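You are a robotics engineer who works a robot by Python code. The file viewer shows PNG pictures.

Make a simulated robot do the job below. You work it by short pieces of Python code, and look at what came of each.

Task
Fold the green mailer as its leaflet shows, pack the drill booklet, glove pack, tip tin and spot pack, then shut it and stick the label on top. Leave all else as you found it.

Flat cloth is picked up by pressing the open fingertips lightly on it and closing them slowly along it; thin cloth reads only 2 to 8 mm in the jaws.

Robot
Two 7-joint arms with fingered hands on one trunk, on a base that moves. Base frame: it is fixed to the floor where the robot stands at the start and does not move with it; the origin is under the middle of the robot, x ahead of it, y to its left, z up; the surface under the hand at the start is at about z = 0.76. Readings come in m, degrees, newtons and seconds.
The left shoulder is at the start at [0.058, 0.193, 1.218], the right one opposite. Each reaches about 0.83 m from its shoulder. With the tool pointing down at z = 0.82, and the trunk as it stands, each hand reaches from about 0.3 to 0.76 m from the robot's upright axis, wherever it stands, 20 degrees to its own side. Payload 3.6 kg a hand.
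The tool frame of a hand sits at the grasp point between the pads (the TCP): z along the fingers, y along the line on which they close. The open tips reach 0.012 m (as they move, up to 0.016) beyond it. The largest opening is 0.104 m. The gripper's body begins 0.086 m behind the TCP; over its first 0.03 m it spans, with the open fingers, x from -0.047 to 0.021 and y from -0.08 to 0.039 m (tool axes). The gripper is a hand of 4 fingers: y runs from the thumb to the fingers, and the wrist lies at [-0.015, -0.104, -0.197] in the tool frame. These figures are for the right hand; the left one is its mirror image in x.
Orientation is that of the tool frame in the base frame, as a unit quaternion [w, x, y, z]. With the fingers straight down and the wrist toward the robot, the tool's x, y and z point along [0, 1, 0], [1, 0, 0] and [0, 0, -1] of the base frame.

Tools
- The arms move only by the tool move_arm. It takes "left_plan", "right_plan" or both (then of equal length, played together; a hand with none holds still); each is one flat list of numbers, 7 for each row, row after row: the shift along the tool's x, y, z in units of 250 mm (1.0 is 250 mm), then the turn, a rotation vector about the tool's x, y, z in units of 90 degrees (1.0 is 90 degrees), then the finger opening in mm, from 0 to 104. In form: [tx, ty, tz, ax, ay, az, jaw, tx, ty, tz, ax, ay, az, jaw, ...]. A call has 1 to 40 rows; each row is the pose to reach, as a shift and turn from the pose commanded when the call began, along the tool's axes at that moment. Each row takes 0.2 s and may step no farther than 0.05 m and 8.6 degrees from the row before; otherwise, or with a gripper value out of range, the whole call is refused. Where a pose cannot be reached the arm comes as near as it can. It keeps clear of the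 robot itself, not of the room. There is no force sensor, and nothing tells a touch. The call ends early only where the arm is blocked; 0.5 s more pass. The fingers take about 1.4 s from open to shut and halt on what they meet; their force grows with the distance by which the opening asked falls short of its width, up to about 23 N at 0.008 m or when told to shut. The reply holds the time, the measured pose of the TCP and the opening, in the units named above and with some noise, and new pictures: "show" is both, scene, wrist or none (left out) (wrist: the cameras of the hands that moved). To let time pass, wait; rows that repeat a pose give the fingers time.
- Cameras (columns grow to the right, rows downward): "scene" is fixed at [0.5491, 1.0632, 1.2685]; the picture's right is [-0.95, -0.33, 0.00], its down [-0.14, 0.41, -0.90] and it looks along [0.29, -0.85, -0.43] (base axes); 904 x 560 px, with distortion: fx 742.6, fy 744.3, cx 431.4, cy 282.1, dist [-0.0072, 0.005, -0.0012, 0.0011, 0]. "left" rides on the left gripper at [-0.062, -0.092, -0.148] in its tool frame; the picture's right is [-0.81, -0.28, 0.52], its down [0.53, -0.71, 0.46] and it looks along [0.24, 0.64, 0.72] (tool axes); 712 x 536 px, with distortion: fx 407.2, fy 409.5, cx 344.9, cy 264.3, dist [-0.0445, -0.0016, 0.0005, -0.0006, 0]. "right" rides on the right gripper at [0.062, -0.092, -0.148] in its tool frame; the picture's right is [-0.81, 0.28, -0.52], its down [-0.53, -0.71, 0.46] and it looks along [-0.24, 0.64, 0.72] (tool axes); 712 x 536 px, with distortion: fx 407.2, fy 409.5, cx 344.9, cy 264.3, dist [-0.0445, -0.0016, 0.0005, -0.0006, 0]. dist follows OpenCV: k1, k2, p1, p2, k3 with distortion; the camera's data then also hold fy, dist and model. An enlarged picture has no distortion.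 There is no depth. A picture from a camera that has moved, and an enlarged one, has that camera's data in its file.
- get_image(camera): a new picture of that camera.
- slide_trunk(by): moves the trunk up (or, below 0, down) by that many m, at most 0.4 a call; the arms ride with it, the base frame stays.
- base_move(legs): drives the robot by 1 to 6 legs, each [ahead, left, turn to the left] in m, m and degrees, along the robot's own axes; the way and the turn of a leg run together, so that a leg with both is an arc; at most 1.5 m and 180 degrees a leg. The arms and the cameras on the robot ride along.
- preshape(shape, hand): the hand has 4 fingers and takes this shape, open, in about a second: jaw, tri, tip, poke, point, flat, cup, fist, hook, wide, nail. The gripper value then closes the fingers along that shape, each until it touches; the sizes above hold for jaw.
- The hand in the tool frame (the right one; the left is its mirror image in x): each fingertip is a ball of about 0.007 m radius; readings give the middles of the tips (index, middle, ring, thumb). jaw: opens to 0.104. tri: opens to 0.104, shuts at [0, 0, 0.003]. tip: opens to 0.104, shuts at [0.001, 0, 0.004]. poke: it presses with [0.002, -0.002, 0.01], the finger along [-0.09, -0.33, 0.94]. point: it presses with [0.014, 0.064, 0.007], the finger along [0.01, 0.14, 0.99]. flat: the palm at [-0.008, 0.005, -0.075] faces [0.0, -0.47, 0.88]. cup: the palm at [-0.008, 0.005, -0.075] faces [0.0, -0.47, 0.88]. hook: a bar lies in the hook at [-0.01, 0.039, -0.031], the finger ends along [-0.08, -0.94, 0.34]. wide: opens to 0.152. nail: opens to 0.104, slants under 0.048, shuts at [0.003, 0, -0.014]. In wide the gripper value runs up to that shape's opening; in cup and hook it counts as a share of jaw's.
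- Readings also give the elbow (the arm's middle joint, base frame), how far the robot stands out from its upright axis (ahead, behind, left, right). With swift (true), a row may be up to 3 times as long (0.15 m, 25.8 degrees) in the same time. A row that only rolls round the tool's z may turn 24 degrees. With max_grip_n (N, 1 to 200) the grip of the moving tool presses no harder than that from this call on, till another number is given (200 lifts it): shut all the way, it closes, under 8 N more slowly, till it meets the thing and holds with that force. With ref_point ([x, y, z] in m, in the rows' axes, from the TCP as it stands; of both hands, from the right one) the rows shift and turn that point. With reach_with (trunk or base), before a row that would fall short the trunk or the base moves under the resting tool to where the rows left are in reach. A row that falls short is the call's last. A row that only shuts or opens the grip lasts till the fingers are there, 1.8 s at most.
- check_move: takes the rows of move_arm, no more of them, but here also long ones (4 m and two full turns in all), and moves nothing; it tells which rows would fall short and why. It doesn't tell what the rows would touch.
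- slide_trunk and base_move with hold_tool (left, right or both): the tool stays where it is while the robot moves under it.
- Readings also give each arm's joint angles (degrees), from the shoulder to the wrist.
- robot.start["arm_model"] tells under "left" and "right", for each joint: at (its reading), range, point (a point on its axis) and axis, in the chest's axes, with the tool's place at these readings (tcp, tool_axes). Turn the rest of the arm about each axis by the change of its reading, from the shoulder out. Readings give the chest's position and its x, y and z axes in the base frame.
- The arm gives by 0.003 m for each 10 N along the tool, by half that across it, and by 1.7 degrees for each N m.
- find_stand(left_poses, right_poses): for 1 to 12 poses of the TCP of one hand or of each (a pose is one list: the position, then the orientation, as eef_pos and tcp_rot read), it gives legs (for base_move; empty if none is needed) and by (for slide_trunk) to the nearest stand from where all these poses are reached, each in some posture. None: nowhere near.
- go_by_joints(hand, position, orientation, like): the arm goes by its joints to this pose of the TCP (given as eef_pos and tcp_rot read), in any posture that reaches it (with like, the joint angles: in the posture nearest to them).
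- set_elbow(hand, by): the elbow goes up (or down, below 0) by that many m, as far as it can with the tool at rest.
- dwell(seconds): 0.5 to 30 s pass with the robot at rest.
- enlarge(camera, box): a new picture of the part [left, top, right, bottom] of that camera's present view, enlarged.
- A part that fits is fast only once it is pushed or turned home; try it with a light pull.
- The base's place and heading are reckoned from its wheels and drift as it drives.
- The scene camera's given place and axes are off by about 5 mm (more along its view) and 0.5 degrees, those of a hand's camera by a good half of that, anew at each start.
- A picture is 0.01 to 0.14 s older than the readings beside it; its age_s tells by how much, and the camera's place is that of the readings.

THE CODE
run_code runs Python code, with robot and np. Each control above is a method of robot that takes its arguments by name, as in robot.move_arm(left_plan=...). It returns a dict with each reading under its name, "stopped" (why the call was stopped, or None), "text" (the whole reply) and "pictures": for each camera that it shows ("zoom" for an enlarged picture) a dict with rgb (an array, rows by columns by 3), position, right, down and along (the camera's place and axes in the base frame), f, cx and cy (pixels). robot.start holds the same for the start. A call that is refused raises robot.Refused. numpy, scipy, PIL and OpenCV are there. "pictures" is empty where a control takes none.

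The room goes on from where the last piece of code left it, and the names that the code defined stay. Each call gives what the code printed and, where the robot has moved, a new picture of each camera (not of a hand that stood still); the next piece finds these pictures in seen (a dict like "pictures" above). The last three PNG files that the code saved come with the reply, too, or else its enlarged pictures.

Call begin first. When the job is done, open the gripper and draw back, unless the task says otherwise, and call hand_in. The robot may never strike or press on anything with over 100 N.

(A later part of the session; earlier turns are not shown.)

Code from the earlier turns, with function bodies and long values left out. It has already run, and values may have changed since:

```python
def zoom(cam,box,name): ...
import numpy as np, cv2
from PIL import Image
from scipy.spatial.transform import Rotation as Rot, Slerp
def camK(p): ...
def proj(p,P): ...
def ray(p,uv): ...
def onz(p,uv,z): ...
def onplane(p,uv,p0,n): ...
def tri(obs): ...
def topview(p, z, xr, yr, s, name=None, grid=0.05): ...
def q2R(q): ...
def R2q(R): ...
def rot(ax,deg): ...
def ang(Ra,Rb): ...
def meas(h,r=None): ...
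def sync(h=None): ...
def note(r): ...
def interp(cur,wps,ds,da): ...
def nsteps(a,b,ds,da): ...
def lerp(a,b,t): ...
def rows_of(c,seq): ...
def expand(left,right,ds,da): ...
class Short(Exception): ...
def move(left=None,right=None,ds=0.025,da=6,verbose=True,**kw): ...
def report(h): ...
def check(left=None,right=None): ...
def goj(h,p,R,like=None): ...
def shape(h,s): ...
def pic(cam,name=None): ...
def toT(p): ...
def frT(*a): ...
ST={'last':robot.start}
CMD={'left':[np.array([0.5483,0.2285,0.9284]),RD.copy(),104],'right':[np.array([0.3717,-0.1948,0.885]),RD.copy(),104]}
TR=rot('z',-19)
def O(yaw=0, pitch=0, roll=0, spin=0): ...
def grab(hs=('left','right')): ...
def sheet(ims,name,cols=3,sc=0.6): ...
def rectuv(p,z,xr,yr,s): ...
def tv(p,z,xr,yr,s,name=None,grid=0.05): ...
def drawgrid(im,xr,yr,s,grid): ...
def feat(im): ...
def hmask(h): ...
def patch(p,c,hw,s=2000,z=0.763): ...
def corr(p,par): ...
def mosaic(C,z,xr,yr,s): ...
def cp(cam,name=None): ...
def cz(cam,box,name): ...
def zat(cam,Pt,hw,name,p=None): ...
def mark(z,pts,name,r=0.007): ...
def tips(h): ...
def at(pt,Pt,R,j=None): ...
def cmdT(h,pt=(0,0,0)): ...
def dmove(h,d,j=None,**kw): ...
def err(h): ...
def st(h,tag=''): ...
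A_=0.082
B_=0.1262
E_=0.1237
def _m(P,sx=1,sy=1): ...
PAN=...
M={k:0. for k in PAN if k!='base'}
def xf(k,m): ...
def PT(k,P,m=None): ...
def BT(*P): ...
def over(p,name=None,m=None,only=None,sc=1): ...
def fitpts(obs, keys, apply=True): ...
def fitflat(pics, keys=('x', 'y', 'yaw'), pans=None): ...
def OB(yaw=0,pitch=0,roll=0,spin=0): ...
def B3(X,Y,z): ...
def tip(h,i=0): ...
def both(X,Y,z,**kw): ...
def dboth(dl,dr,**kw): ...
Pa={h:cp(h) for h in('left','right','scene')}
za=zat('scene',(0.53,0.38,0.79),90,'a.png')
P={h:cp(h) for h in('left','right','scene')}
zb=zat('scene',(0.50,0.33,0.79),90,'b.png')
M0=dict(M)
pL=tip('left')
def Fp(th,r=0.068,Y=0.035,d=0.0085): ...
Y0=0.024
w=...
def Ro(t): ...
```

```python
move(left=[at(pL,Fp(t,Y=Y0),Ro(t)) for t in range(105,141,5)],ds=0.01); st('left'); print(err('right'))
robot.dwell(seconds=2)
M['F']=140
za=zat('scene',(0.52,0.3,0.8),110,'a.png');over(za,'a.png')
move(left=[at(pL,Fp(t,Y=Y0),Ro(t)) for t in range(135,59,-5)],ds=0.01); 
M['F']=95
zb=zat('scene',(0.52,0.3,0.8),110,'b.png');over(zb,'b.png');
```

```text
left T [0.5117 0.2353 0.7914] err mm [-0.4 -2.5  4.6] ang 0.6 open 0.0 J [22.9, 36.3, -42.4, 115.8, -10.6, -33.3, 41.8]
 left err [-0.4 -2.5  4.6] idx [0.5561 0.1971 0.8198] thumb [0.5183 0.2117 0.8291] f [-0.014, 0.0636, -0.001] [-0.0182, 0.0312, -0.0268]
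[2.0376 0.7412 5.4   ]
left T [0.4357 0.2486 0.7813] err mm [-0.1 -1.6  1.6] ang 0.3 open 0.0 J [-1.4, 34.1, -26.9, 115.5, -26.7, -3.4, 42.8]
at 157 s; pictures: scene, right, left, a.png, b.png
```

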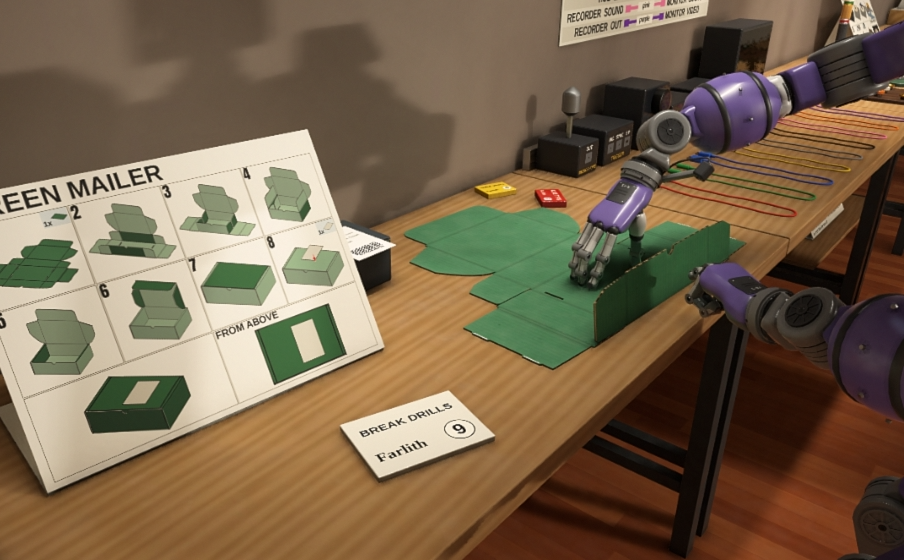

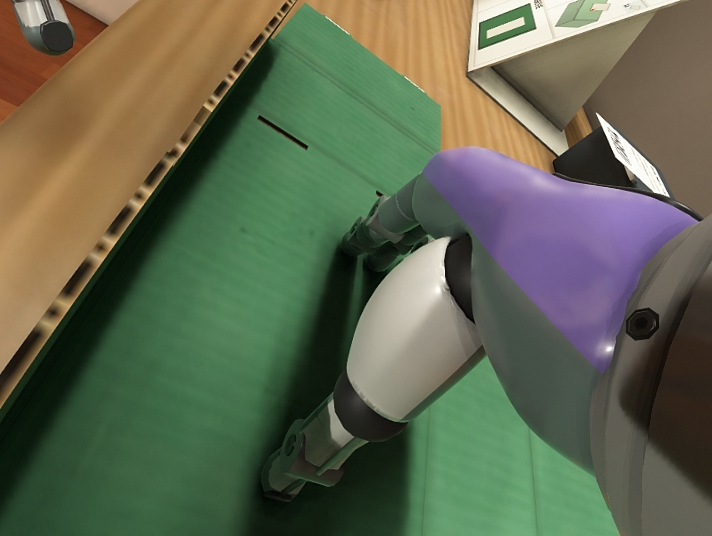

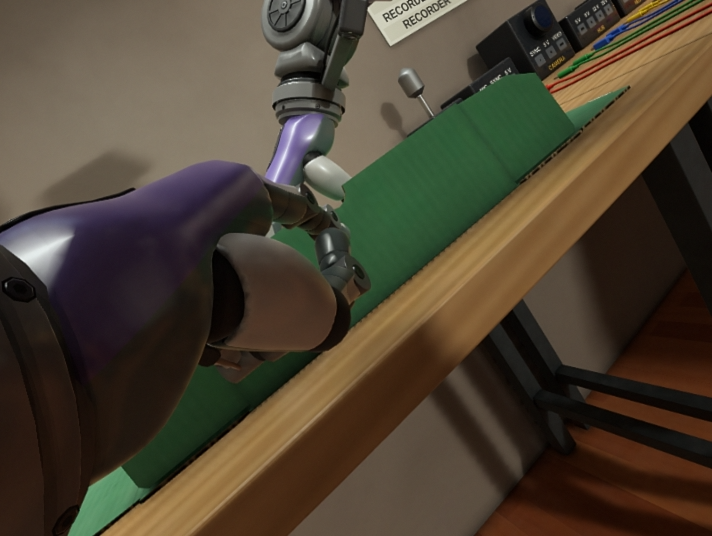

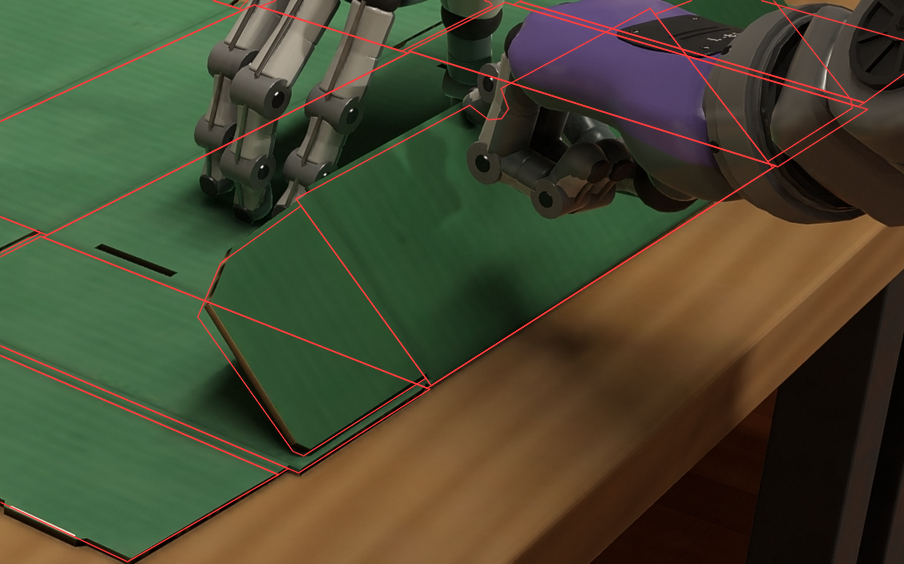

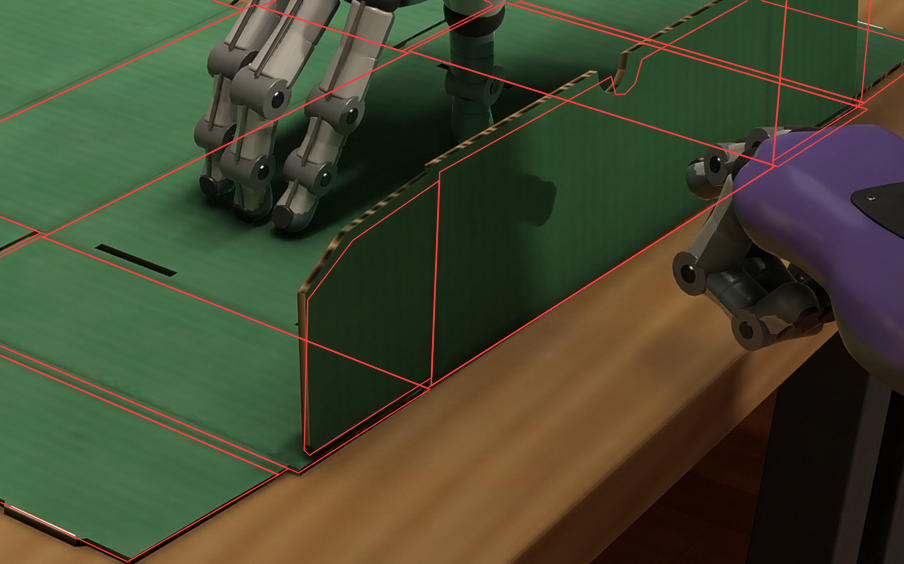

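```python
lib5=r'''
AM=robot.start['arm_model']
def chest(off=(0,0,0)):
    r=ST['last']; return np.array(r['chest position'])+TR@np.array(off,float),np.array(r['chest axes']).T
def _rod(a,t):
    K=np.array([[0,-a[2],a[1]],[a[2],0,-a[0]],[-a[1],a[0],0]]); return np.eye(3)+np.sin(t)*K+(1-np.cos(t))*K@K
_AM={h:dict(at=np.array(AM[h]['at']),pt=np.array(AM[h]['point']),ax=np.array(AM[h]['axis'])/np.linalg.norm(AM[h]['axis'],axis=1)[:,None],tcp=np.array(AM[h]['tcp']),ta=np.array(AM[h]['tool_axes']).T,rg=np.array(AM[h]['range'])) for h in AM}
def fk(h,q,off=(0,0,0),jac=False):
    a=_AM[h]; t,R=chest(off); pts=[];axs=[]
    for i in range(7):
        pts.append(R@a['pt'][i]+t); axs.append(R@a['ax'][i])
        r=_rod(a['ax'][i],np.radians(q[i]-a['at'][i])); t=t+R@(a['pt'][i]-r@a['pt'][i]); R=R@r
    p=R@a['tcp']+t; Rt=R@a['ta']
    if jac:
        J=np.array([np.r_[np.cross(axs[i],p-pts[i]),axs[i]*0.2] for i in range(7)]).T; return p,Rt,np.array(pts),J
    return p,Rt,np.array(pts)
def ik(h,p,R,q0=None,off=(0,0,0),n=60):
    q=np.array(ST['last'][h+'_joint angles'] if q0 is None else q0,float); rg=_AM[h]['rg']; mid=rg.mean(1); hw=(rg[:,1]-rg[:,0])/2
    for it in range(n):
        pp,RR,pts,J=fk(h,q,off,True)
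        e=np.r_[p-pp,Rot.from_matrix(R@RR.T).as_rotvec()*0.2]
        if np.linalg.norm(e)<3e-4 and it>3: break
        u=(q-mid)/hw; W=np.diag(1/(1+20*u**10)); Ji=W@J.T@np.linalg.inv(J@W@J.T+1e-5*np.eye(6))
        d=Ji@e+(np.eye(7)-Ji@J)@(-0.08*u**7); d*=min(1,0.25/np.abs(d).max())
        q=np.clip(q+np.degrees(d),rg[:,0]+1,rg[:,1]-1)
    return q,float(np.linalg.norm(e))
def handcaps(h,shp,j=50):
    # capsules (a,b,r,name) in the tool frame, right hand; mirrored for the left
    C=[]; xs=[0.007,-0.011,-0.029]; mcp=[np.array([x,0.033,-0.08]) for x in xs]
    def chain(n,P,r=0.008):
        for a,b in zip(P[:-1],P[1:]): C.append((np.array(a,float),np.array(b,float),r,n))
    def curl(i): chain('curl%d'%i,[mcp[i],(xs[i]+0.003,0.036,-0.034),(xs[i]+0.003,0.010,-0.033),(xs[i]+0.003,-0.005,-0.049)])
    cm=(0.002,-0.033,-0.095); g=j/2000+0.007
    if shp in('jaw','tri','tip','wide'):
        for i in range(3):
            if (shp=='tip' and i>0) or (shp=='tri' and i>1): curl(i); continue
            t=np.array([xs[i],g,0.003]); chain('f%d'%i,[mcp[i],(mcp[i]+t)/2+[0,0.004,0],t],0.0075)
        m=np.array([0.002,-0.028-0.3*g,-0.055]); chain('th',[m,(0,-g,0.003)],0.008); chain('thb',[cm,m],0.013)
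    elif shp=='nail':
        chain('f0',[mcp[0],(0.003,g+0.025,-0.042),(0.001,g+0.014,-0.02),(0,g,-0.014)],0.0075); curl(1);curl(2)
        m=(0.002,-0.044,-0.056); chain('th',[m,(0,-g-0.019,-0.021),(0,-g,-0.014)],0.0075); chain('thb',[cm,m],0.013)
    elif shp=='poke':
        chain('f0',[mcp[0],(0.002,0.001,0.003)],0.0075); curl(1);curl(2)
        m=(0.01,-0.04,-0.058); chain('th',[m,(0.008,-0.016,-0.03),(0.006,-0.003,-0.041)]); chain('thb',[cm,m],0.013)
    elif shp=='point':
        chain('f0',[mcp[0],(0.012,0.060,-0.04),(0.014,0.064,0.0)],0.0075); curl(1);curl(2)
        m=(0.018,-0.010,-0.055); chain('th',[m,(0.018,0.016,-0.028),(0.018,0.032,-0.027)]); chain('thb',[cm,m],0.013)
    elif shp=='flat':
        for i in range(3): chain('f%d'%i,[mcp[i],(xs[i],0.105,-0.038)],0.0075)
        m=(0.02,-0.005,-0.058); chain('th',[m,(0.04,0.03,-0.022)]); chain('thb',[cm,m],0.013)
    elif shp=='fist':
        for i in range(3): curl(i)
        m=(0.018,-0.010,-0.055); chain('th',[m,(0.018,0.016,-0.022),(0.018,0.03,-0.022)]); chain('thb',[cm,m],0.013)
    for x in (0.006,-0.013,-0.032): chain('palm',[(x,0.024,-0.088),(x,-0.04,-0.12)],0.015)
    chain('flange',[(-0.015,-0.062,-0.14),(-0.015,-0.104,-0.197)],0.036)
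    chain('cam',[(0.062,-0.092,-0.148),(0.064,-0.10,-0.157)],0.018)
    if h=='left': C=[(a*[-1,1,1],b*[-1,1,1],r,n) for a,b,r,n in C]
    return C
def wcaps(h,w,shp,q=None,off=(0,0,0)):
    p,R=w[0],w[1]; j=w[2] if len(w)>2 and w[2] is not None else CMD[h][2]
    C=[(toT(p+R@a),toT(p+R@b),r,n) for a,b,r,n in handcaps(h,shp,j)]
    if q is not None:
        pts=toT(fk(h,q,off)[2]); d=(pts[4]-pts[5])/np.linalg.norm(pts[4]-pts[5])
        C+=[(pts[5]+d*0.085,pts[5]+d*0.11,0.062,'ball'),(pts[4],pts[3],0.05,'fore'),(pts[3],pts[3]+1e-4,0.075,'elbow')]
    return C
def polydist(P,poly):
    a=np.array(poly);b=np.roll(a,-1,0);d=b-a;x=P[:,None,:2]-a
    t=np.clip((x*d).sum(2)/(d*d).sum(1),0,1);e=np.linalg.norm(x-t[...,None]*d,axis=2).min(1)
    cr=((a[:,1]>P[:,None,1])!=(b[:,1]>P[:,None,1]))&(P[:,None,0]<d[:,0]*(P[:,None,1]-a[:,1])/(d[:,1]+1e-12)+a[:,0])
    e[cr.sum(1)%2==1]=0; return np.hypot(e,P[:,2])
OBST={'table':((0.447,-0.9,0.70),(1.06,1.25,0.7612)),'disp':((0.878,0.385,0.76),(1.01,0.51,0.835)),'leaf':((0.745,0.555,0.76),(0.98,0.95,1.04)),'wall':((1.04,-1,0),(1.2,1.3,2))}
def samp(C):
    P=[];r=[];n=[]
    for a,b,rr,nn in C:
        k=max(2,int(np.linalg.norm(a-b)/0.004)+1); P.append(np.linspace(a,b,k)); r+=[rr]*k; n+=[nn]*k
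    return np.concatenate(P),np.array(r),np.array(n)
def clear(C,m=None,thr=0.008,other=None):
    m=m or M; P,r,n=samp(C); o={}
    def add(k,d):
        for nn in set(n[d<thr]): o[k+':'+nn]=int(round(d[n==nn].min()*1000))
    for k in PAN:
        R,t=xf(k,m); add(k,polydist((P-t)@R,PAN[k][3])-r-0.0012)
    for k,(lo,hi) in OBST.items(): add(k,np.linalg.norm(np.maximum(np.maximum(np.array(lo)-P,P-np.array(hi)),0),axis=1)-r)
    if other is not None:
        P2,r2,n2=samp(other); add('other',(np.linalg.norm(P[:,None]-P2[None],axis=2)-r2).min(1)-r)
    return o
def sim(h,shp,ws,ms=None,off=(0,0,0),q0=None,other=None,thr=0.006,tags=None):
    q=q0; cur=tuple(CMD[h]) if q0 is None else None; qs=[]
    for i,w in enumerate(ws):
        if cur is not None:
            k=nsteps(cur,(w[0],w[1],0),0.06,15)
            for s in range(1,k): x=lerp(cur,(w[0],w[1],cur[2]),s/k); q,e=ik(h,x[0],x[1],q,off,15)
        q,e=ik(h,w[0],w[1],q,off); cur=(w[0],w[1],50); qs.append(q)
        m=dict(M); m.update(ms[i] if ms else {})
        print(tags[i] if tags else i,'IK %.0fmm'%(e*1000) if e>0.001 else 'ok',np.round(q).astype(int),clear(wcaps(h,w,shp,q,off),m,thr,other))
    return qs
def mm(**k):
    m=dict(M);m.update(k);return m
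def curcaps(h): return wcaps(h,CMD[h],ST['last'][h+'_shape'],ST['last'][h+'_joint angles'])
def drawcaps(p,C,name,m=None):
    im=over(p,m=m)
    for a,b,r,n in C:
        for t in np.linspace(0,1,5):
            X=frT(a+(b-a)*t); u=proj(p,X)[0]
            if abs(u).max()<3000: cv2.circle(im,(int(u[0]),int(u[1])),int(r*p['f']/((X-p['position'])@p['along'])),(0,255,255),1)
    Image.fromarray(im).save(name)
'''
exec(lib5); open('/workdir/lib5.py','w').write(lib5)
for h in('left','right'):
    p,R,pts=fk(h,ST['last'][h+'_joint angles']); print(h,p-meas(h)[0],ang(R,meas(h)[1]),toT(pts[[1,3,5]]))
M['F']=98
drawcaps(cp('scene'),curcaps('left')+curcaps('right'),'a.png')
drawcaps(zb,curcaps('left')+curcaps('right'),'b.png')
```

```text
left [ 0.001   0.0009 -0.0015] 0.15300087728796768 [[0.1403 0.3699 1.2162]
 [0.0523 0.5342 0.9643]
 [0.2771 0.3766 0.8725]]
right [ 0.0007  0.0006 -0.0018] 0.0758753154832866 [[ 0.1389 -0.0153  1.2162]
 [ 0.3908 -0.1193  1.0614]
 [ 0.5952  0.0631  0.9676]]
at 159 s; pictures: a.png, b.png
```

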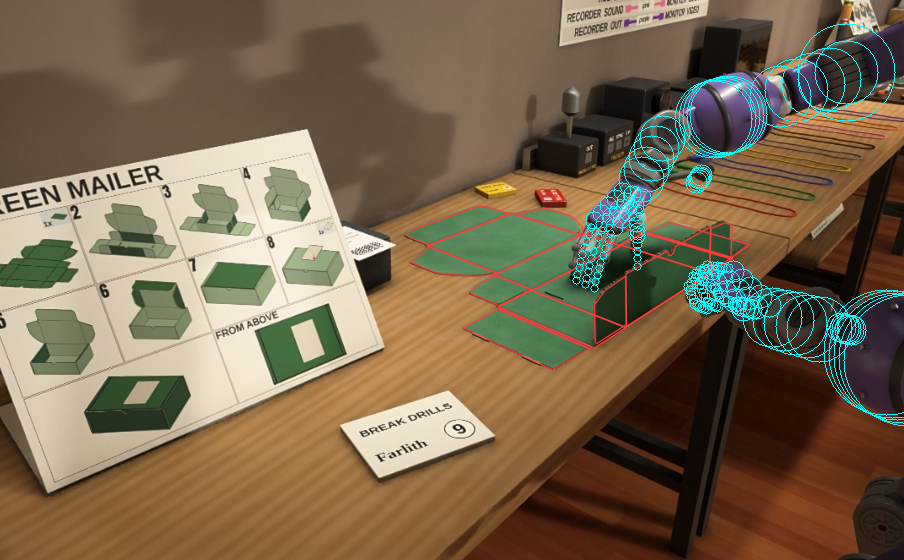

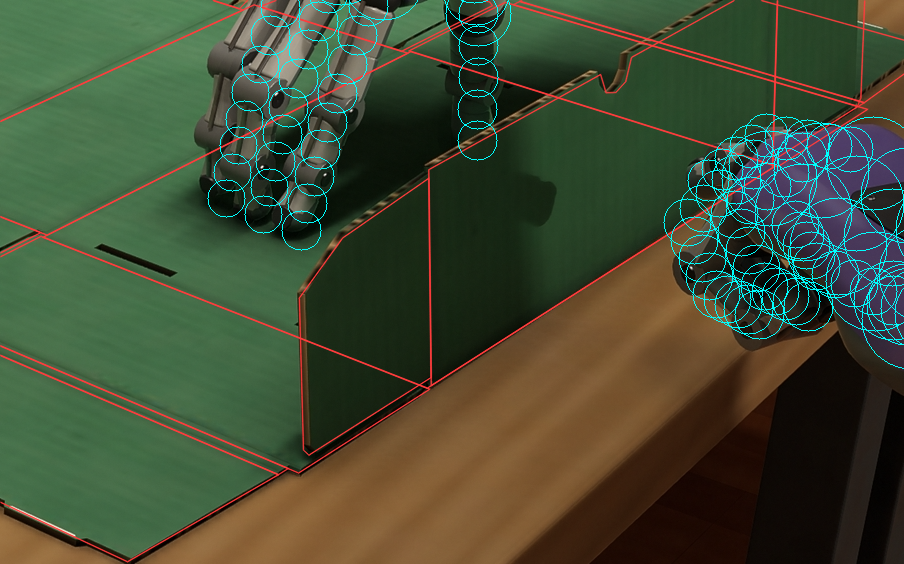

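```python
lib5=lib5.replace('(mcp[i]+t)/2+[0,0.004,0]','(mcp[i]+t)/2+[0,0.008,0]'); exec(lib5); open('/workdir/lib5.py','w').write(lib5)
move(left=[at(pL,B3(-0.13,0.05,0.87),OB(-20,20))]); shape('left','poke'); pL=np.array([-0.0015,0.002,0.003])
Rk=OB(-10,5)
ws=[at(pL,B3(-0.05,0.03,0.865),Rk)]+[at(pL,Fp(t,Y=0.03,d=-0.0085),Rk) for t in (104,90,70,52)]
sim('left','poke',ws,[{},{},{'F':90},{'F':70},{'F':52}],other=curcaps('right'),thr=0.015);
```

```text
left T [0.4195 0.2755 0.8515] err mm [-0.1 -0.8  2.3] ang 0.3 open 0.0 J [8.6, 49.8, -35.6, 140.7, -7.5, -46.8, 42.4]
left poke 0.0 [[-0.0014, 0.0066, 0.0047], [0.009, -0.0035, -0.0404], [0.0254, -0.0053, -0.05], [-0.011, 0.0014, -0.0381]] None
0 ok [ 45  23 -43 121  10 -82  35] {}
1 ok [ 40  24 -45 117   6 -75  36] {'F:f0': 6, 'F:th': 10}
2 ok [ 39  25 -45 121   5 -77  37] {'F:f0': -1}
3 ok [ 35  27 -46 125   3 -78  38] {'F:f0': -1}
4 ok [ 32  28 -47 127   1 -77  39] {'F:f0': -1}
at 165 s; pictures: scene, left
```

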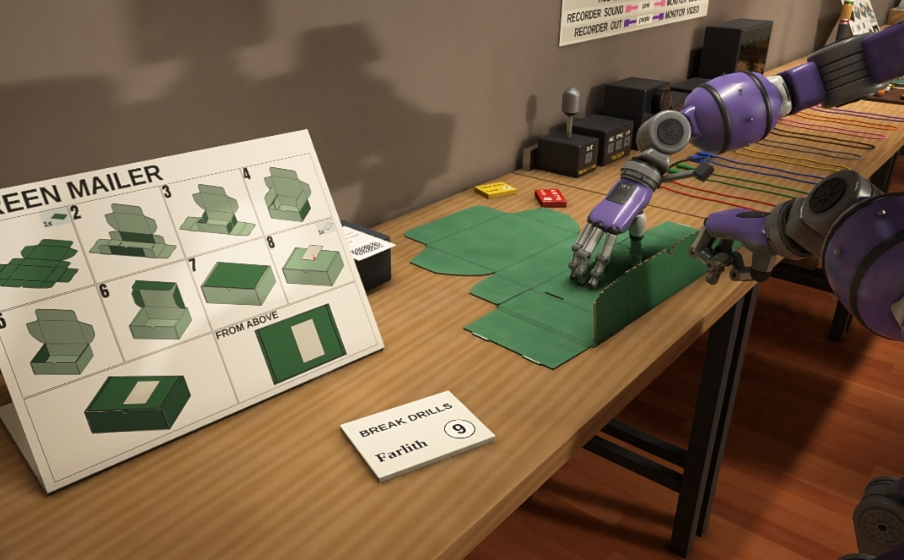

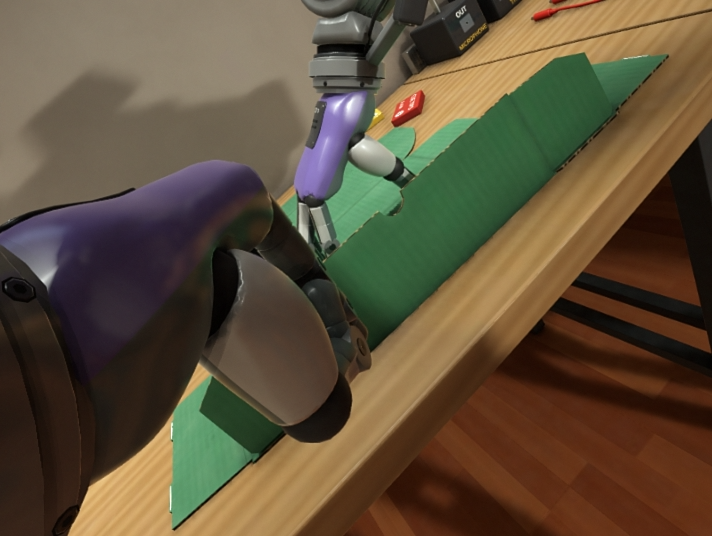

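```python
def pullF(t1):
    move(left=[at(pL,Fp(t,Y=0.03,d=-0.0085),Rk) for t in np.linspace(104,t1,9)],ds=0.01); e=err('left')
    za=zat('scene',(0.52,0.3,0.8),110,'a.png');over(za,'a.png',mm(F=t1))
    move(left=[at(pL,Fp(t,Y=0.03,d=-0.0085),Rk) for t in np.linspace(t1,104,9)],ds=0.01)
    zb=zat('scene',(0.52,0.3,0.8),110,'b.png');over(zb,'b.png'); return zb
move(left=[at(pL,B3(-0.13,0.04,0.875),Rk),at(pL,B3(-0.056,0.03,0.865),Rk),ws[1]])
over(zat('scene',(0.52,0.3,0.8),110,'c.png'),'c.png')
zb=pullF(65)
```

```text
left T [0.5338 0.209  0.8312] err mm [ 1.  -1.7  2.2] ang 0.2 open 0.0 J [39.7, 22.8, -43.5, 117.4, 6.1, -76.2, 34.1]
left T [0.4884 0.2147 0.8315] err mm [ 1.  -1.7  1.2] ang 0.2 open 0.0 J [33.3, 25.7, -44.2, 125.8, 2.2, -78.2, 36.2]
left T [0.5334 0.2087 0.8289] err mm [ 0.6 -2.  -0.1] ang 0.3 open 0.0 J [39.1, 22.5, -42.9, 117.2, 6.0, -75.9, 33.5]
at 177 s; pictures: scene, left, c.png, a.png, b.png
```

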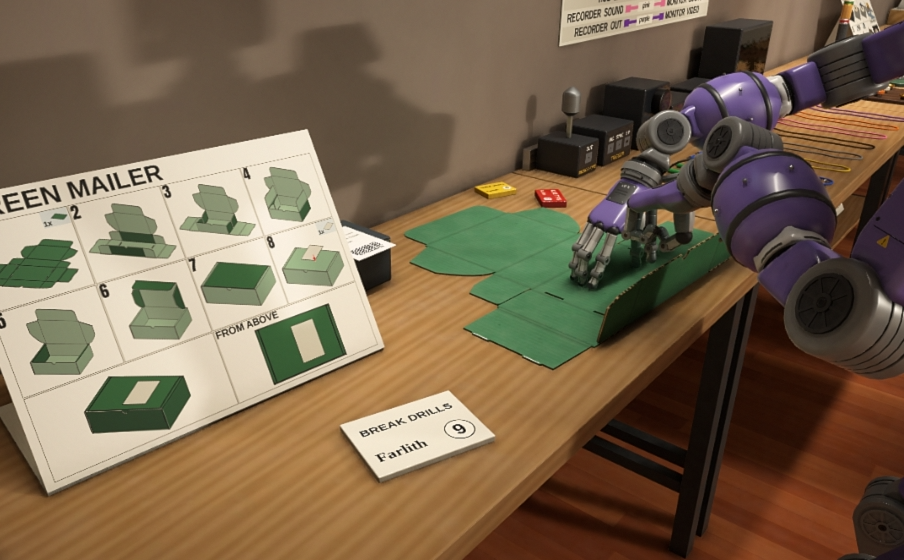

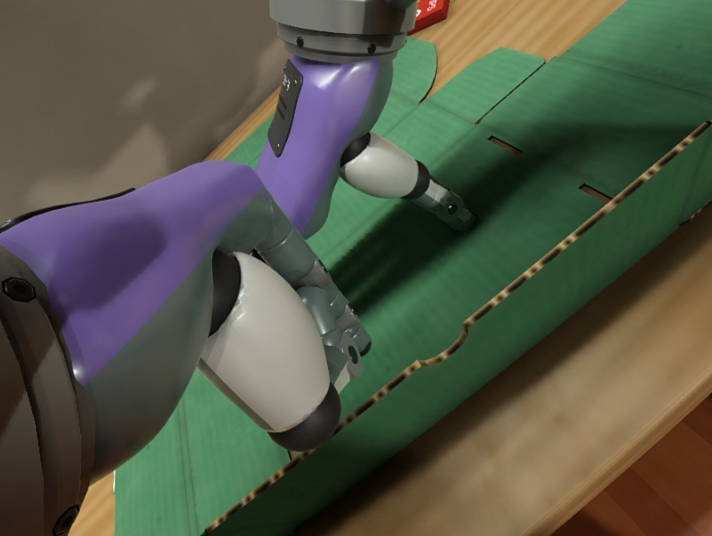

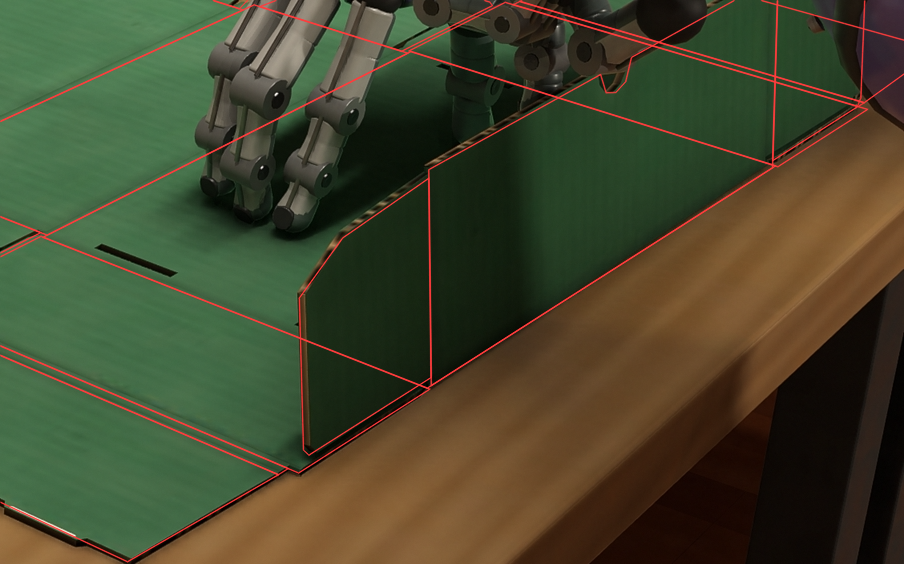

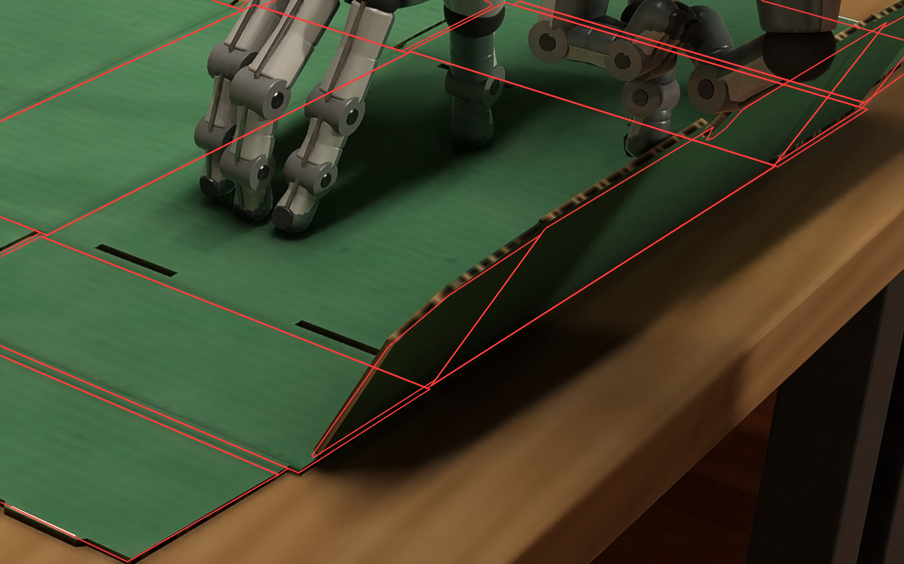

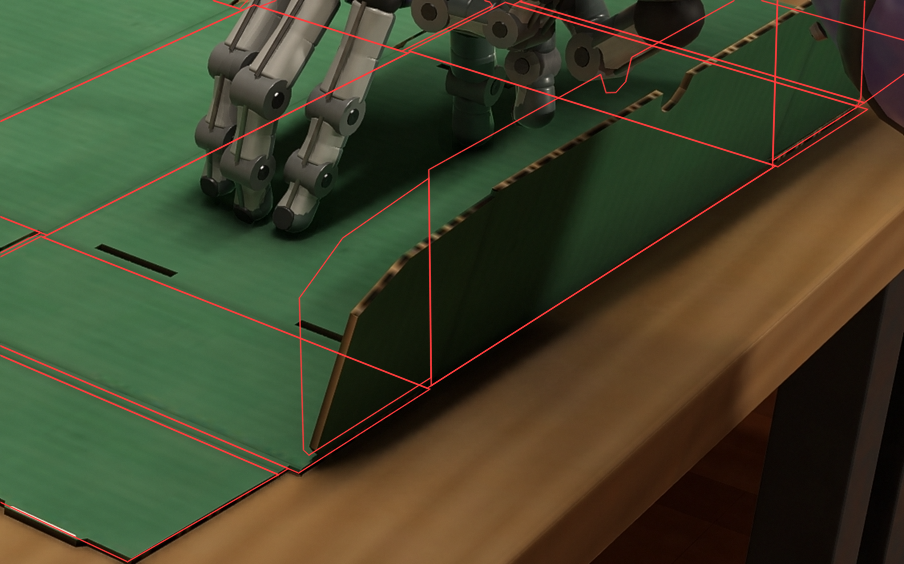

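```python
fitpts([(zb,'eFL',(-0.141,0.2),(354,316)),(zb,'F',(-0.160,E_),(495,189)),(zb,'F',(-0.160,0.011),(658,94))],['F'])
move(left=[at(pL,B3(-0.06,0.03,0.86),Rk),at(pL,B3(-0.125,0.03,0.86),Rk),at(pL,Fp(66,Y=0.03,r=0.07),OB(-10,25))])
def pushF(t0,t1):
    move(left=[at(pL,Fp(t,Y=0.03,r=0.07),OB(-10,25)) for t in np.linspace(t0,t1,6)],ds=0.01)
    za=zat('scene',(0.52,0.3,0.8),110,'a.png');over(za,'a.png',mm(F=t1))
    move(left=[at(pL,Fp(t,Y=0.03,r=0.07),OB(-10,25)) for t in np.linspace(t1,t0,6)],ds=0.01)
    zb=zat('scene',(0.52,0.3,0.8),110,'b.png');over(zb,'b.png',mm(F=88)); return zb
zb=pushF(66,89)
```

```text
{'F': 80.3634} res mm [-2.   0.3 -0.9  1.   1.6 -0. ]
left T [0.4711 0.2166 0.8255] err mm [-0.5 -2.   0.8] ang 0.5 open 0.0 J [17.5, 31.1, -45.4, 128.0, -25.5, -52.7, 49.1]
left T [0.4973 0.214  0.8348] err mm [-0.5 -1.3  0.8] ang 0.5 open 0.0 J [22.4, 29.8, -44.8, 126.1, -20.5, -54.1, 46.7]
left T [0.4708 0.2163 0.8274] err mm [-0.7 -2.3  2.7] ang 0.5 open 0.0 J [17.6, 31.2, -45.6, 127.8, -25.5, -52.7, 49.4]
at 186 s; pictures: scene, left, a.png, b.png
```

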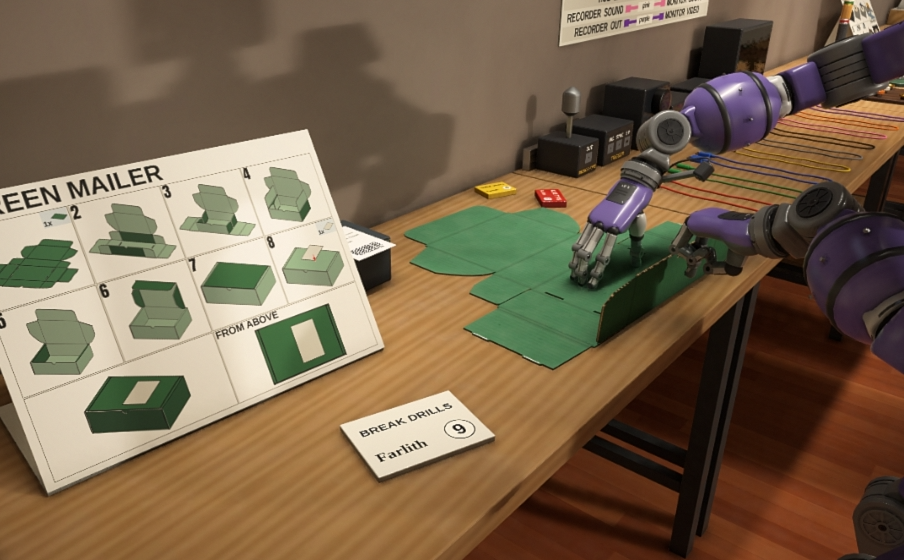

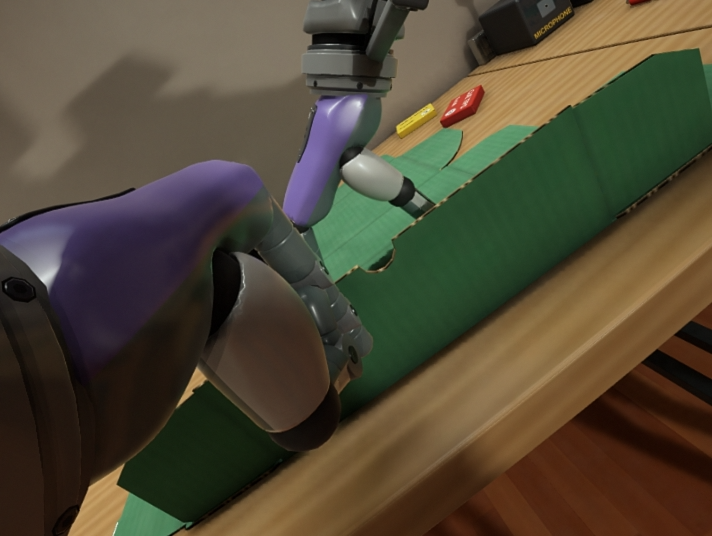

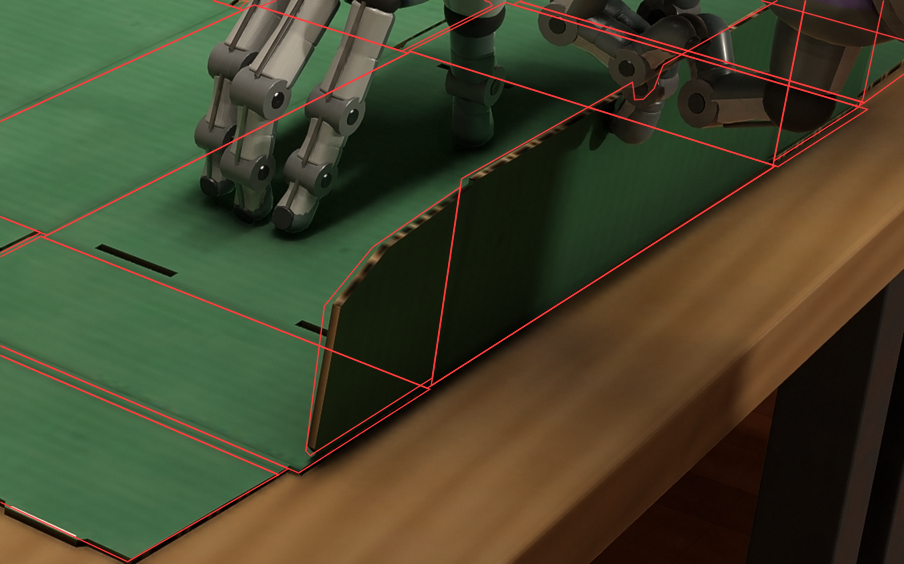

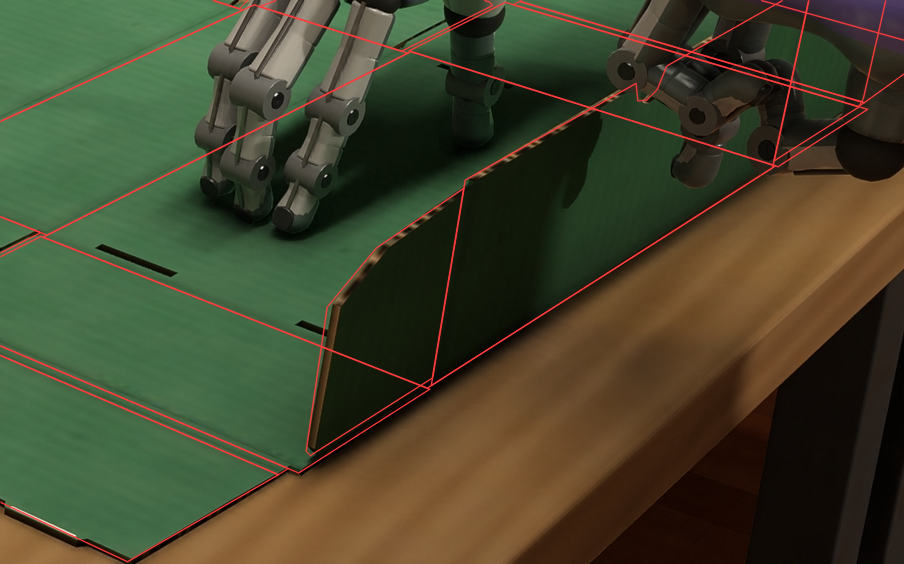

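```python
M['F']=87
def ex(): return rot('z',M['yaw'])[:,0]
def ey(): return rot('z',M['yaw'])[:,1]
def aboutY(deg): return rot(TR@ey(),deg)   # +: top leans away from the robot
def aboutX(deg): return rot(TR@ex(),deg)   # +: top leans to the right
ptR=np.array([0.014,0.063,0.0]); thR=np.array([0.0,-0.031,-0.014])
def push2(t,Y=-0.07): return at(ptR,PT('B',(A_+0.07,Y,-0.0085),mm(B=t)),aboutY(np.interp(t,[55,90,135],[30,0,-30]))@OB(102,30),0)
def hook1(t): return at(thR,PT('B',(0.188,-0.145,-0.009),mm(B=t)),aboutY(-np.interp(t,[10,30,85],[5,15,60]))@OB(65,15),46)
holdL=(frT(B3(-0.075,-0.04,0.77)),OB(-15,0),104)
for off in ((0,0,0),(0.05,-0.12,0),(0.10,-0.15,0),(0.05,-0.2,-0.08)):
    print('OFF',off)
    q=sim('left','jaw',[holdL],[{'B':135}],off=off); oc=wcaps('left',holdL,'jaw',q[0],off)
    ts=[12,30,60,85]; sim('right','nail',[hook1(t) for t in ts],[{'B':t} for t in ts],off=off,tags=ts,other=oc)
    ts=[55,75,90,115,135]; sim('right','point',[push2(t) for t in ts],[{'B':t} for t in ts],off=off,tags=ts,other=oc)
```

```text
OFF (0, 0, 0)
0 ok [ 41  15 -52 105   2 -72  35] {'base:f0': -4, 'base:f2': -4, 'base:f1': -4, 'lid:palm': 5, 'tuck:flange': -1, 'table:f0': -2, 'table:f2': -2, 'table:th': -2, 'table:f1': -2}
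12 IK 31mm [  84    8  -44    3  113  -52 -106] {'lid:f0': -5, 'wR:th': -1}
30 IK 1009mm [ 169  -22  -39    3  108 -114 -171] {'lid:f0': -9, 'lid:curl1': 4, 'lid:curl2': 2, 'wR:th': -2, 'wR:curl1': 4, 'wR:curl2': 0}
60 IK 873mm [ 169  -22  -62    3   95 -103 -171] {'lid:f0': -8, 'lid:curl1': 1, 'lid:curl2': -3, 'wR:th': -2, 'wR:curl1': 1, 'wR:curl2': -4}
85 IK 822mm [ 169  -22  -67    3   93 -104 -171] {'lid:f0': -8, 'lid:curl1': -1, 'lid:curl2': -7, 'wR:th': -3, 'wR:curl1': -1, 'wR:curl2': -8}
55 IK 127mm [ 82  19 -57  17 128 -92 -90] {'B:f0': 0, 'B:th': 3, 'lid:f0': 0, 'lid:th': 3, 'wR:th': 4}
75 IK 85mm [  86   13  -61    3  129  -93 -109] {'B:f0': 0, 'B:th': 3, 'lid:f0': 1, 'lid:th': 3, 'wR:th': 5}
90 IK 51mm [  86   13  -59    3  127  -91 -120] {'B:f0': 0, 'B:th': 4, 'lid:f0': 1, 'lid:th': 4, 'wR:th': 5}
115 IK 2mm [  80   16  -40   14  109  -85 -131] {'B:f0': 0, 'B:th': 5, 'lid:f0': 2, 'lid:th': 5}
135 ok [  62   28  -35   52  109  -71 -127] {'B:f0': 0, 'B:th': 6, 'lid:f0': 2, 'lid:th': 6}
OFF (0.05, -0.12, 0)
0 ok [ 32  39 -49 122   9 -65  39] {'base:f0': -4, 'base:f2': -4, 'base:f1': -4, 'lid:palm': 5, 'tuck:flange': -1, 'table:f0': -2, 'table:f2': -2, 'table:th': -2, 'table:f1': -2}
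12 ok [ 75  16 -66  44 106 -30 -70] {'lid:f0': -5, 'wR:th': -1}
30 ok [ 77  26 -75  64  94 -17 -53] {'lid:f0': -9, 'lid:curl1': 4, 'lid:curl2': 2, 'wR:th': -2, 'wR:curl1': 4, 'wR:curl2': 0}
60 ok [ 54  29 -53  89  30 -13 -25] {'lid:f0': -8, 'lid:curl1': 1, 'lid:curl2': -3, 'wR:th': -2, 'wR:curl1': 1, 'wR:curl2': -4}
85 ok [ 35  25 -40  98   9  -2 -34] {'lid:f0': -8, 'lid:curl1': -1, 'lid:curl2': -7, 'wR:th': -3, 'wR:curl1': -1, 'wR:curl2': -8}
55 IK 83mm [ 78   9 -54  17 125 -86 -88] {'B:f0': 0, 'B:th': 3, 'lid:f0': 0, 'lid:th': 3, 'wR:th': 4}
75 IK 39mm [  83    2  -55    3  123  -87 -107] {'B:f0': 0, 'B:th': 3, 'lid:f0': 1, 'lid:th': 3, 'wR:th': 5}
90 IK 4mm [  84    2  -42    3  110  -84 -118] {'B:f0': 0, 'B:th': 4, 'lid:f0': 1, 'lid:th': 4, 'wR:th': 5}
115 IK 386mm [  96  -22  -70    3  127 -114 -171] {'B:f0': 0, 'B:th': 5, 'lid:f0': 2, 'lid:th': 5}
135 IK 367mm [ 102  -22  -74    3  119 -114 -171] {'B:f0': 0, 'B:th': 6, 'lid:f0': 2, 'lid:th': 6}
OFF (0.1, -0.15, 0)
0 ok [ 22  47 -47 130   5 -62  43] {'base:f0': -4, 'base:f2': -4, 'base:f1': -4, 'lid:palm': 5, 'tuck:flange': -1, 'table:f0': -2, 'table:f2': -2, 'table:th': -2, 'table:f1': -2}
12 ok [ 78  24 -84  65  93 -16 -41] {'lid:f0': -5, 'wR:th': -1}
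30 ok [ 75  29 -80  79  52 -15  -8] {'lid:f0': -9, 'lid:curl1': 4, 'lid:curl2': 2, 'wR:th': -2, 'wR:curl1': 4, 'wR:curl2': 0}
60 ok [ 48  29 -54  99   6 -19  -5] {'lid:f0': -8, 'lid:curl1': 1, 'lid:curl2': -3, 'wR:th': -2, 'wR:curl1': 1, 'wR:curl2': -4}
85 ok [ 28  22 -40 106 -20  -6 -12] {'lid:f0': -8, 'lid:curl1': -1, 'lid:curl2': -7, 'wR:th': -3, 'wR:curl1': -1, 'wR:curl2': -8}
55 IK 49mm [ 75   6 -52  17 123 -85 -89] {'B:f0': 0, 'B:th': 3, 'lid:f0': 0, 'lid:th': 3, 'wR:th': 4}
75 IK 3mm [  80    0  -43    4  110  -86 -108] {'B:f0': 0, 'B:th': 3, 'lid:f0': 1, 'lid:th': 3, 'wR:th': 5}
90 IK 338mm [  91  -22  -71    3  132 -114 -152] {'B:f0': 0, 'B:th': 4, 'lid:f0': 1, 'lid:th': 4, 'lid:ball': -19, 'tuck:ball': -38, 'wR:th': 5, 'wR:ball': -13}
115 IK 353mm [  92  -22  -78    3  136 -114 -171] {'B:f0': 0, 'B:th': 5, 'lid:f0': 2, 'lid:th': 5}
135 IK 327mm [  92  -22  -80    3  127 -114 -171] {'B:f0': 0, 'B:th': 6, 'lid:f0': 2, 'lid:th': 6}
OFF (0.05, -0.2, -0.08)
0 ok [ 32  58 -39 135  27 -65  39] {'base:f0': -4, 'base:f2': -4, 'base:f1': -4, 'lid:palm': 5, 'tuck:flange': -1, 'table:f0': -2, 'table:f2': -2, 'table:th': -2, 'table:f1': -2}
12 ok [ 85  15 -78  58  87 -27 -33] {'lid:f0': -5, 'wR:th': -1}
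30 ok [ 88  21 -83  73  61 -21  -8] {'lid:f0': -9, 'lid:curl1': 4, 'lid:curl2': 2, 'wR:th': -2, 'wR:curl1': 4, 'wR:curl2': 0}
60 ok [ 69  25 -65  96   8 -28   7] {'lid:f0': -8, 'lid:curl1': 1, 'lid:curl2': -3, 'wR:th': -2, 'wR:curl1': 1, 'wR:curl2': -4}
85 ok [ 51  23 -56 106 -23 -24   5] {'lid:f0': -8, 'lid:curl1': -1, 'lid:curl2': -7, 'wR:th': -3, 'wR:curl1': -1, 'wR:curl2': -8}
55 IK 54mm [ 87  -4 -53   3 124 -88 -86] {'B:f0': 0, 'B:th': 3, 'lid:f0': 0, 'lid:th': 3, 'wR:th': 4}
75 IK 13mm [ 85   1 -51  18 117 -80 -91] {'B:f0': 0, 'B:th': 3, 'lid:f0': 1, 'lid:th': 3, 'wR:th': 5}
90 ok [ 78  11 -52  46 113 -69 -88] {'B:f0': 0, 'B:th': 4, 'lid:f0': 1, 'lid:th': 4, 'wR:th': 5}
115 ok [ 71  21 -55  73 104 -55 -86] {'B:f0': 0, 'B:th': 5, 'lid:f0': 2, 'lid:th': 5}
135 ok [ 67  26 -57  87  95 -44 -87] {'B:f0': 0, 'B:th': 6, 'lid:f0': 2, 'lid:th': 6}
at 186 s; pictures: none, as the robot has not moved
```

```python
lib5=lib5.replace("r=ST['last']; return np.array(r['chest position'])+TR@np.array(off,float),np.array(r['chest axes']).T",
"r=ST['last']; c=np.array(r['robot x, y, heading'][:2]+[0.]); Z=rot('z',off[3]) if len(off)>3 else np.eye(3)\n    return c+Z@(np.array(r['chest position'])-c)+TR@np.array(off[:3],float),Z@np.array(r['chest axes']).T")
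lib5=lib5.replace("d=Ji@e+(np.eye(7)-Ji@J)@(-0.08*u**7)","lam=1e-5+0.02*min(np.linalg.norm(e),0.1); Jd=W@J.T@np.linalg.inv(J@W@J.T+lam*np.eye(6)); d=Jd@e+(np.eye(7)-Ji@J)@(-0.08*u**7)")
exec(lib5); open('/workdir/lib5.py','w').write(lib5)
s0=cp('scene')
print('legs',toT(onz(s0,[[680,552],[700,535],[835,338]],0.0)))
print('robot',toT(np.array(ST['last']['robot x, y, heading'][:2]+[0.])))
def hook1(t): return at(thR,PT('B',(0.188,-0.145,-0.009),mm(B=t)),aboutY(-np.interp(t,[10,30,85],[12,28,75]))@OB(65,28),46)
for off in ((0.10,-0.15,0,30),(0.10,-0.15,-0.05,25),(0.12,-0.10,0,35)):
    print('OFF',off)
    q=sim('left','jaw',[holdL],[{'B':135}],off=off); oc=wcaps('left',holdL,'jaw',q[0],off)
    ts=[12,30,60,85]; sim('right','nail',[hook1(t) for t in ts],[{'B':t} for t in ts],off=off,tags=ts,other=oc)
    ts=[55,75,90,115,135]; sim('right','point',[push2(t) for t in ts],[{'B':t} for t in ts],off=off,tags=ts,other=oc)
```

```text
legs [[ 0.4995 -0.1331  0.    ]
 [ 0.4824 -0.2116  0.    ]
 [ 0.4418 -1.3893  0.    ]]
robot [0.0827 0.177  0.    ]
OFF (0.1, -0.15, 0, 30)
0 ok [ 48  25 -69 114  18 -64  23] {'base:f0': -4, 'base:f2': -4, 'base:f1': -4, 'lid:palm': 5, 'tuck:flange': -1, 'table:f0': -2, 'table:f2': -2, 'table:th': -2, 'table:f1': -2}
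12 ok [ 25  53 -30  89   5   6  30] {'wR:th': 0, 'table:th': 3}
30 ok [ 13  46 -14  98  -2   5  17] {'wR:th': 0}
60 ok [  1  28   0 106 -18  15  -4] {'wR:th': 0}
85 ok [ -4  14   5 105 -26  35 -23] {'wR:th': 0, 'iR:cam': 2, 'table:cam': 4}
55 ok [ 55  38 -36  34 134 -84 -89] {'B:f0': 0, 'B:th': 3, 'lid:f0': 0, 'lid:th': 3, 'wR:th': 4}
75 ok [ 39  47 -25  66 128 -67 -90] {'B:f0': 0, 'B:th': 3, 'lid:f0': 1, 'lid:th': 3, 'wR:th': 5}
90 ok [ 29  51 -21  82 125 -55 -94] {'B:f0': 0, 'B:th': 4, 'lid:f0': 1, 'lid:th': 4, 'wR:th': 5}
115 ok [  17   55  -16   98  118  -40 -100] {'B:f0': 0, 'B:th': 5, 'lid:f0': 2, 'lid:th': 5}
135 ok [   8   55  -15  107  111  -28 -108] {'B:f0': 0, 'B:th': 6, 'lid:f0': 2, 'lid:th': 6}
OFF (0.1, -0.15, -0.05, 25)
0 ok [ 46  28 -62 124  19 -73  25] {'base:f0': -4, 'base:f2': -4, 'base:f1': -4, 'lid:palm': 5, 'tuck:flange': -1, 'table:f0': -2, 'table:f2': -2, 'table:th': -2, 'table:f1': -2}
12 ok [ 38  58 -43  96  11   0  31] {'wR:th': 0, 'table:th': 3}
30 ok [ 22  52 -24 105   0  -2  21] {'wR:th': 0}
60 ok [  6  35  -7 114 -19   6   3] {'wR:th': 0}
85 ok [ -1  19   0 115 -30  25 -15] {'wR:th': 0, 'iR:cam': 2, 'table:cam': 4}
55 ok [ 57  41 -40  49 135 -79 -79] {'B:f0': 0, 'B:th': 3, 'lid:f0': 0, 'lid:th': 3, 'wR:th': 4}
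75 ok [ 47  49 -33  73 128 -65 -82] {'B:f0': 0, 'B:th': 3, 'lid:f0': 1, 'lid:th': 3, 'wR:th': 5}
90 ok [ 40  54 -30  88 124 -54 -86] {'B:f0': 0, 'B:th': 4, 'lid:f0': 1, 'lid:th': 4, 'wR:th': 5}
115 ok [ 29  60 -27 104 117 -38 -91] {'B:f0': 0, 'B:th': 5, 'lid:f0': 2, 'lid:th': 5}
135 ok [ 23  64 -29 113 108 -24 -95] {'B:f0': 0, 'B:th': 6, 'lid:f0': 2, 'lid:th': 6}
OFF (0.12, -0.1, 0, 35)
0 ok [ 43  16 -73 113  11 -68  22] {'base:f0': -4, 'base:f2': -4, 'base:f1': -4, 'lid:palm': 5, 'tuck:flange': -1, 'table:f0': -2, 'table:f2': -2, 'table:th': -2, 'table:f1': -2}
12 ok [  0  52  -5  94 -14  13  45] {'wR:th': 0, 'table:th': 3}
30 ok [ -7  42   6 102 -20  13  33] {'wR:th': 0}
60 ok [-12  20  17 109 -32  26  10] {'wR:th': 0}
85 ok [-12   5  22 108 -35  46 -13] {'wR:th': 0, 'iR:cam': 2, 'table:cam': 4}
55 ok [ 37  47 -23  46 137 -85 -90] {'B:f0': 0, 'B:th': 3, 'lid:f0': 0, 'lid:th': 3, 'wR:th': 4}
75 ok [ 18  51  -7  72 131 -70 -93] {'B:f0': 0, 'B:th': 3, 'lid:f0': 1, 'lid:th': 3, 'wR:th': 5}
90 ok [  6  53   1  87 128 -59 -99] {'B:f0': 0, 'B:th': 4, 'lid:f0': 1, 'lid:th': 4, 'wR:th': 5}
115 ok [  -8   50   10  102  120  -47 -107] {'B:f0': 0, 'B:th': 5, 'lid:f0': 2, 'lid:th': 5}
135 ok [ -16   45   12  110  113  -38 -116] {'B:f0': 0, 'B:th': 6, 'lid:f0': 2, 'lid:th': 6}
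at 188 s; pictures: none, as the robot has not moved
```

```python
dmove('right',(0,0,0.03),ds=0.01,verbose=False); 
move(left=[(frT(0.46,0.30,0.88),OB(-20,15),None),(frT(0.42,0.50,0.90),O(-70,0),None),(frT(0.38,0.52,0.90),O(-115,0),None)],right=[(frT(0.60,0.16,0.90),None,None),(frT(0.56,0.02,0.93),O(20),None),(frT(0.55,-0.03,0.93),O(0),None)])
P={h:cp(h) for h in('left','right','scene')}
topview(P['left'],0.15,(-0.3,0.6),(-0.35,0.55),800,'a.png');
```

```text
left T [0.3799 0.5188 0.9   ] err mm [-0.1 -1.2  0. ] ang 0.3 open 0.0 J [42.4, 87.2, -39.2, 108.4, 118.9, -77.3, -104.3]
right T [ 0.5499 -0.0298  0.9298] err mm [-0.1  0.2 -0.2] ang 0.3 open 0.0968 J [87.9, 64.5, -79.6, 127.1, 39.0, -70.5, 69.4]
at 197 s; pictures: scene, right, left, a.png
```

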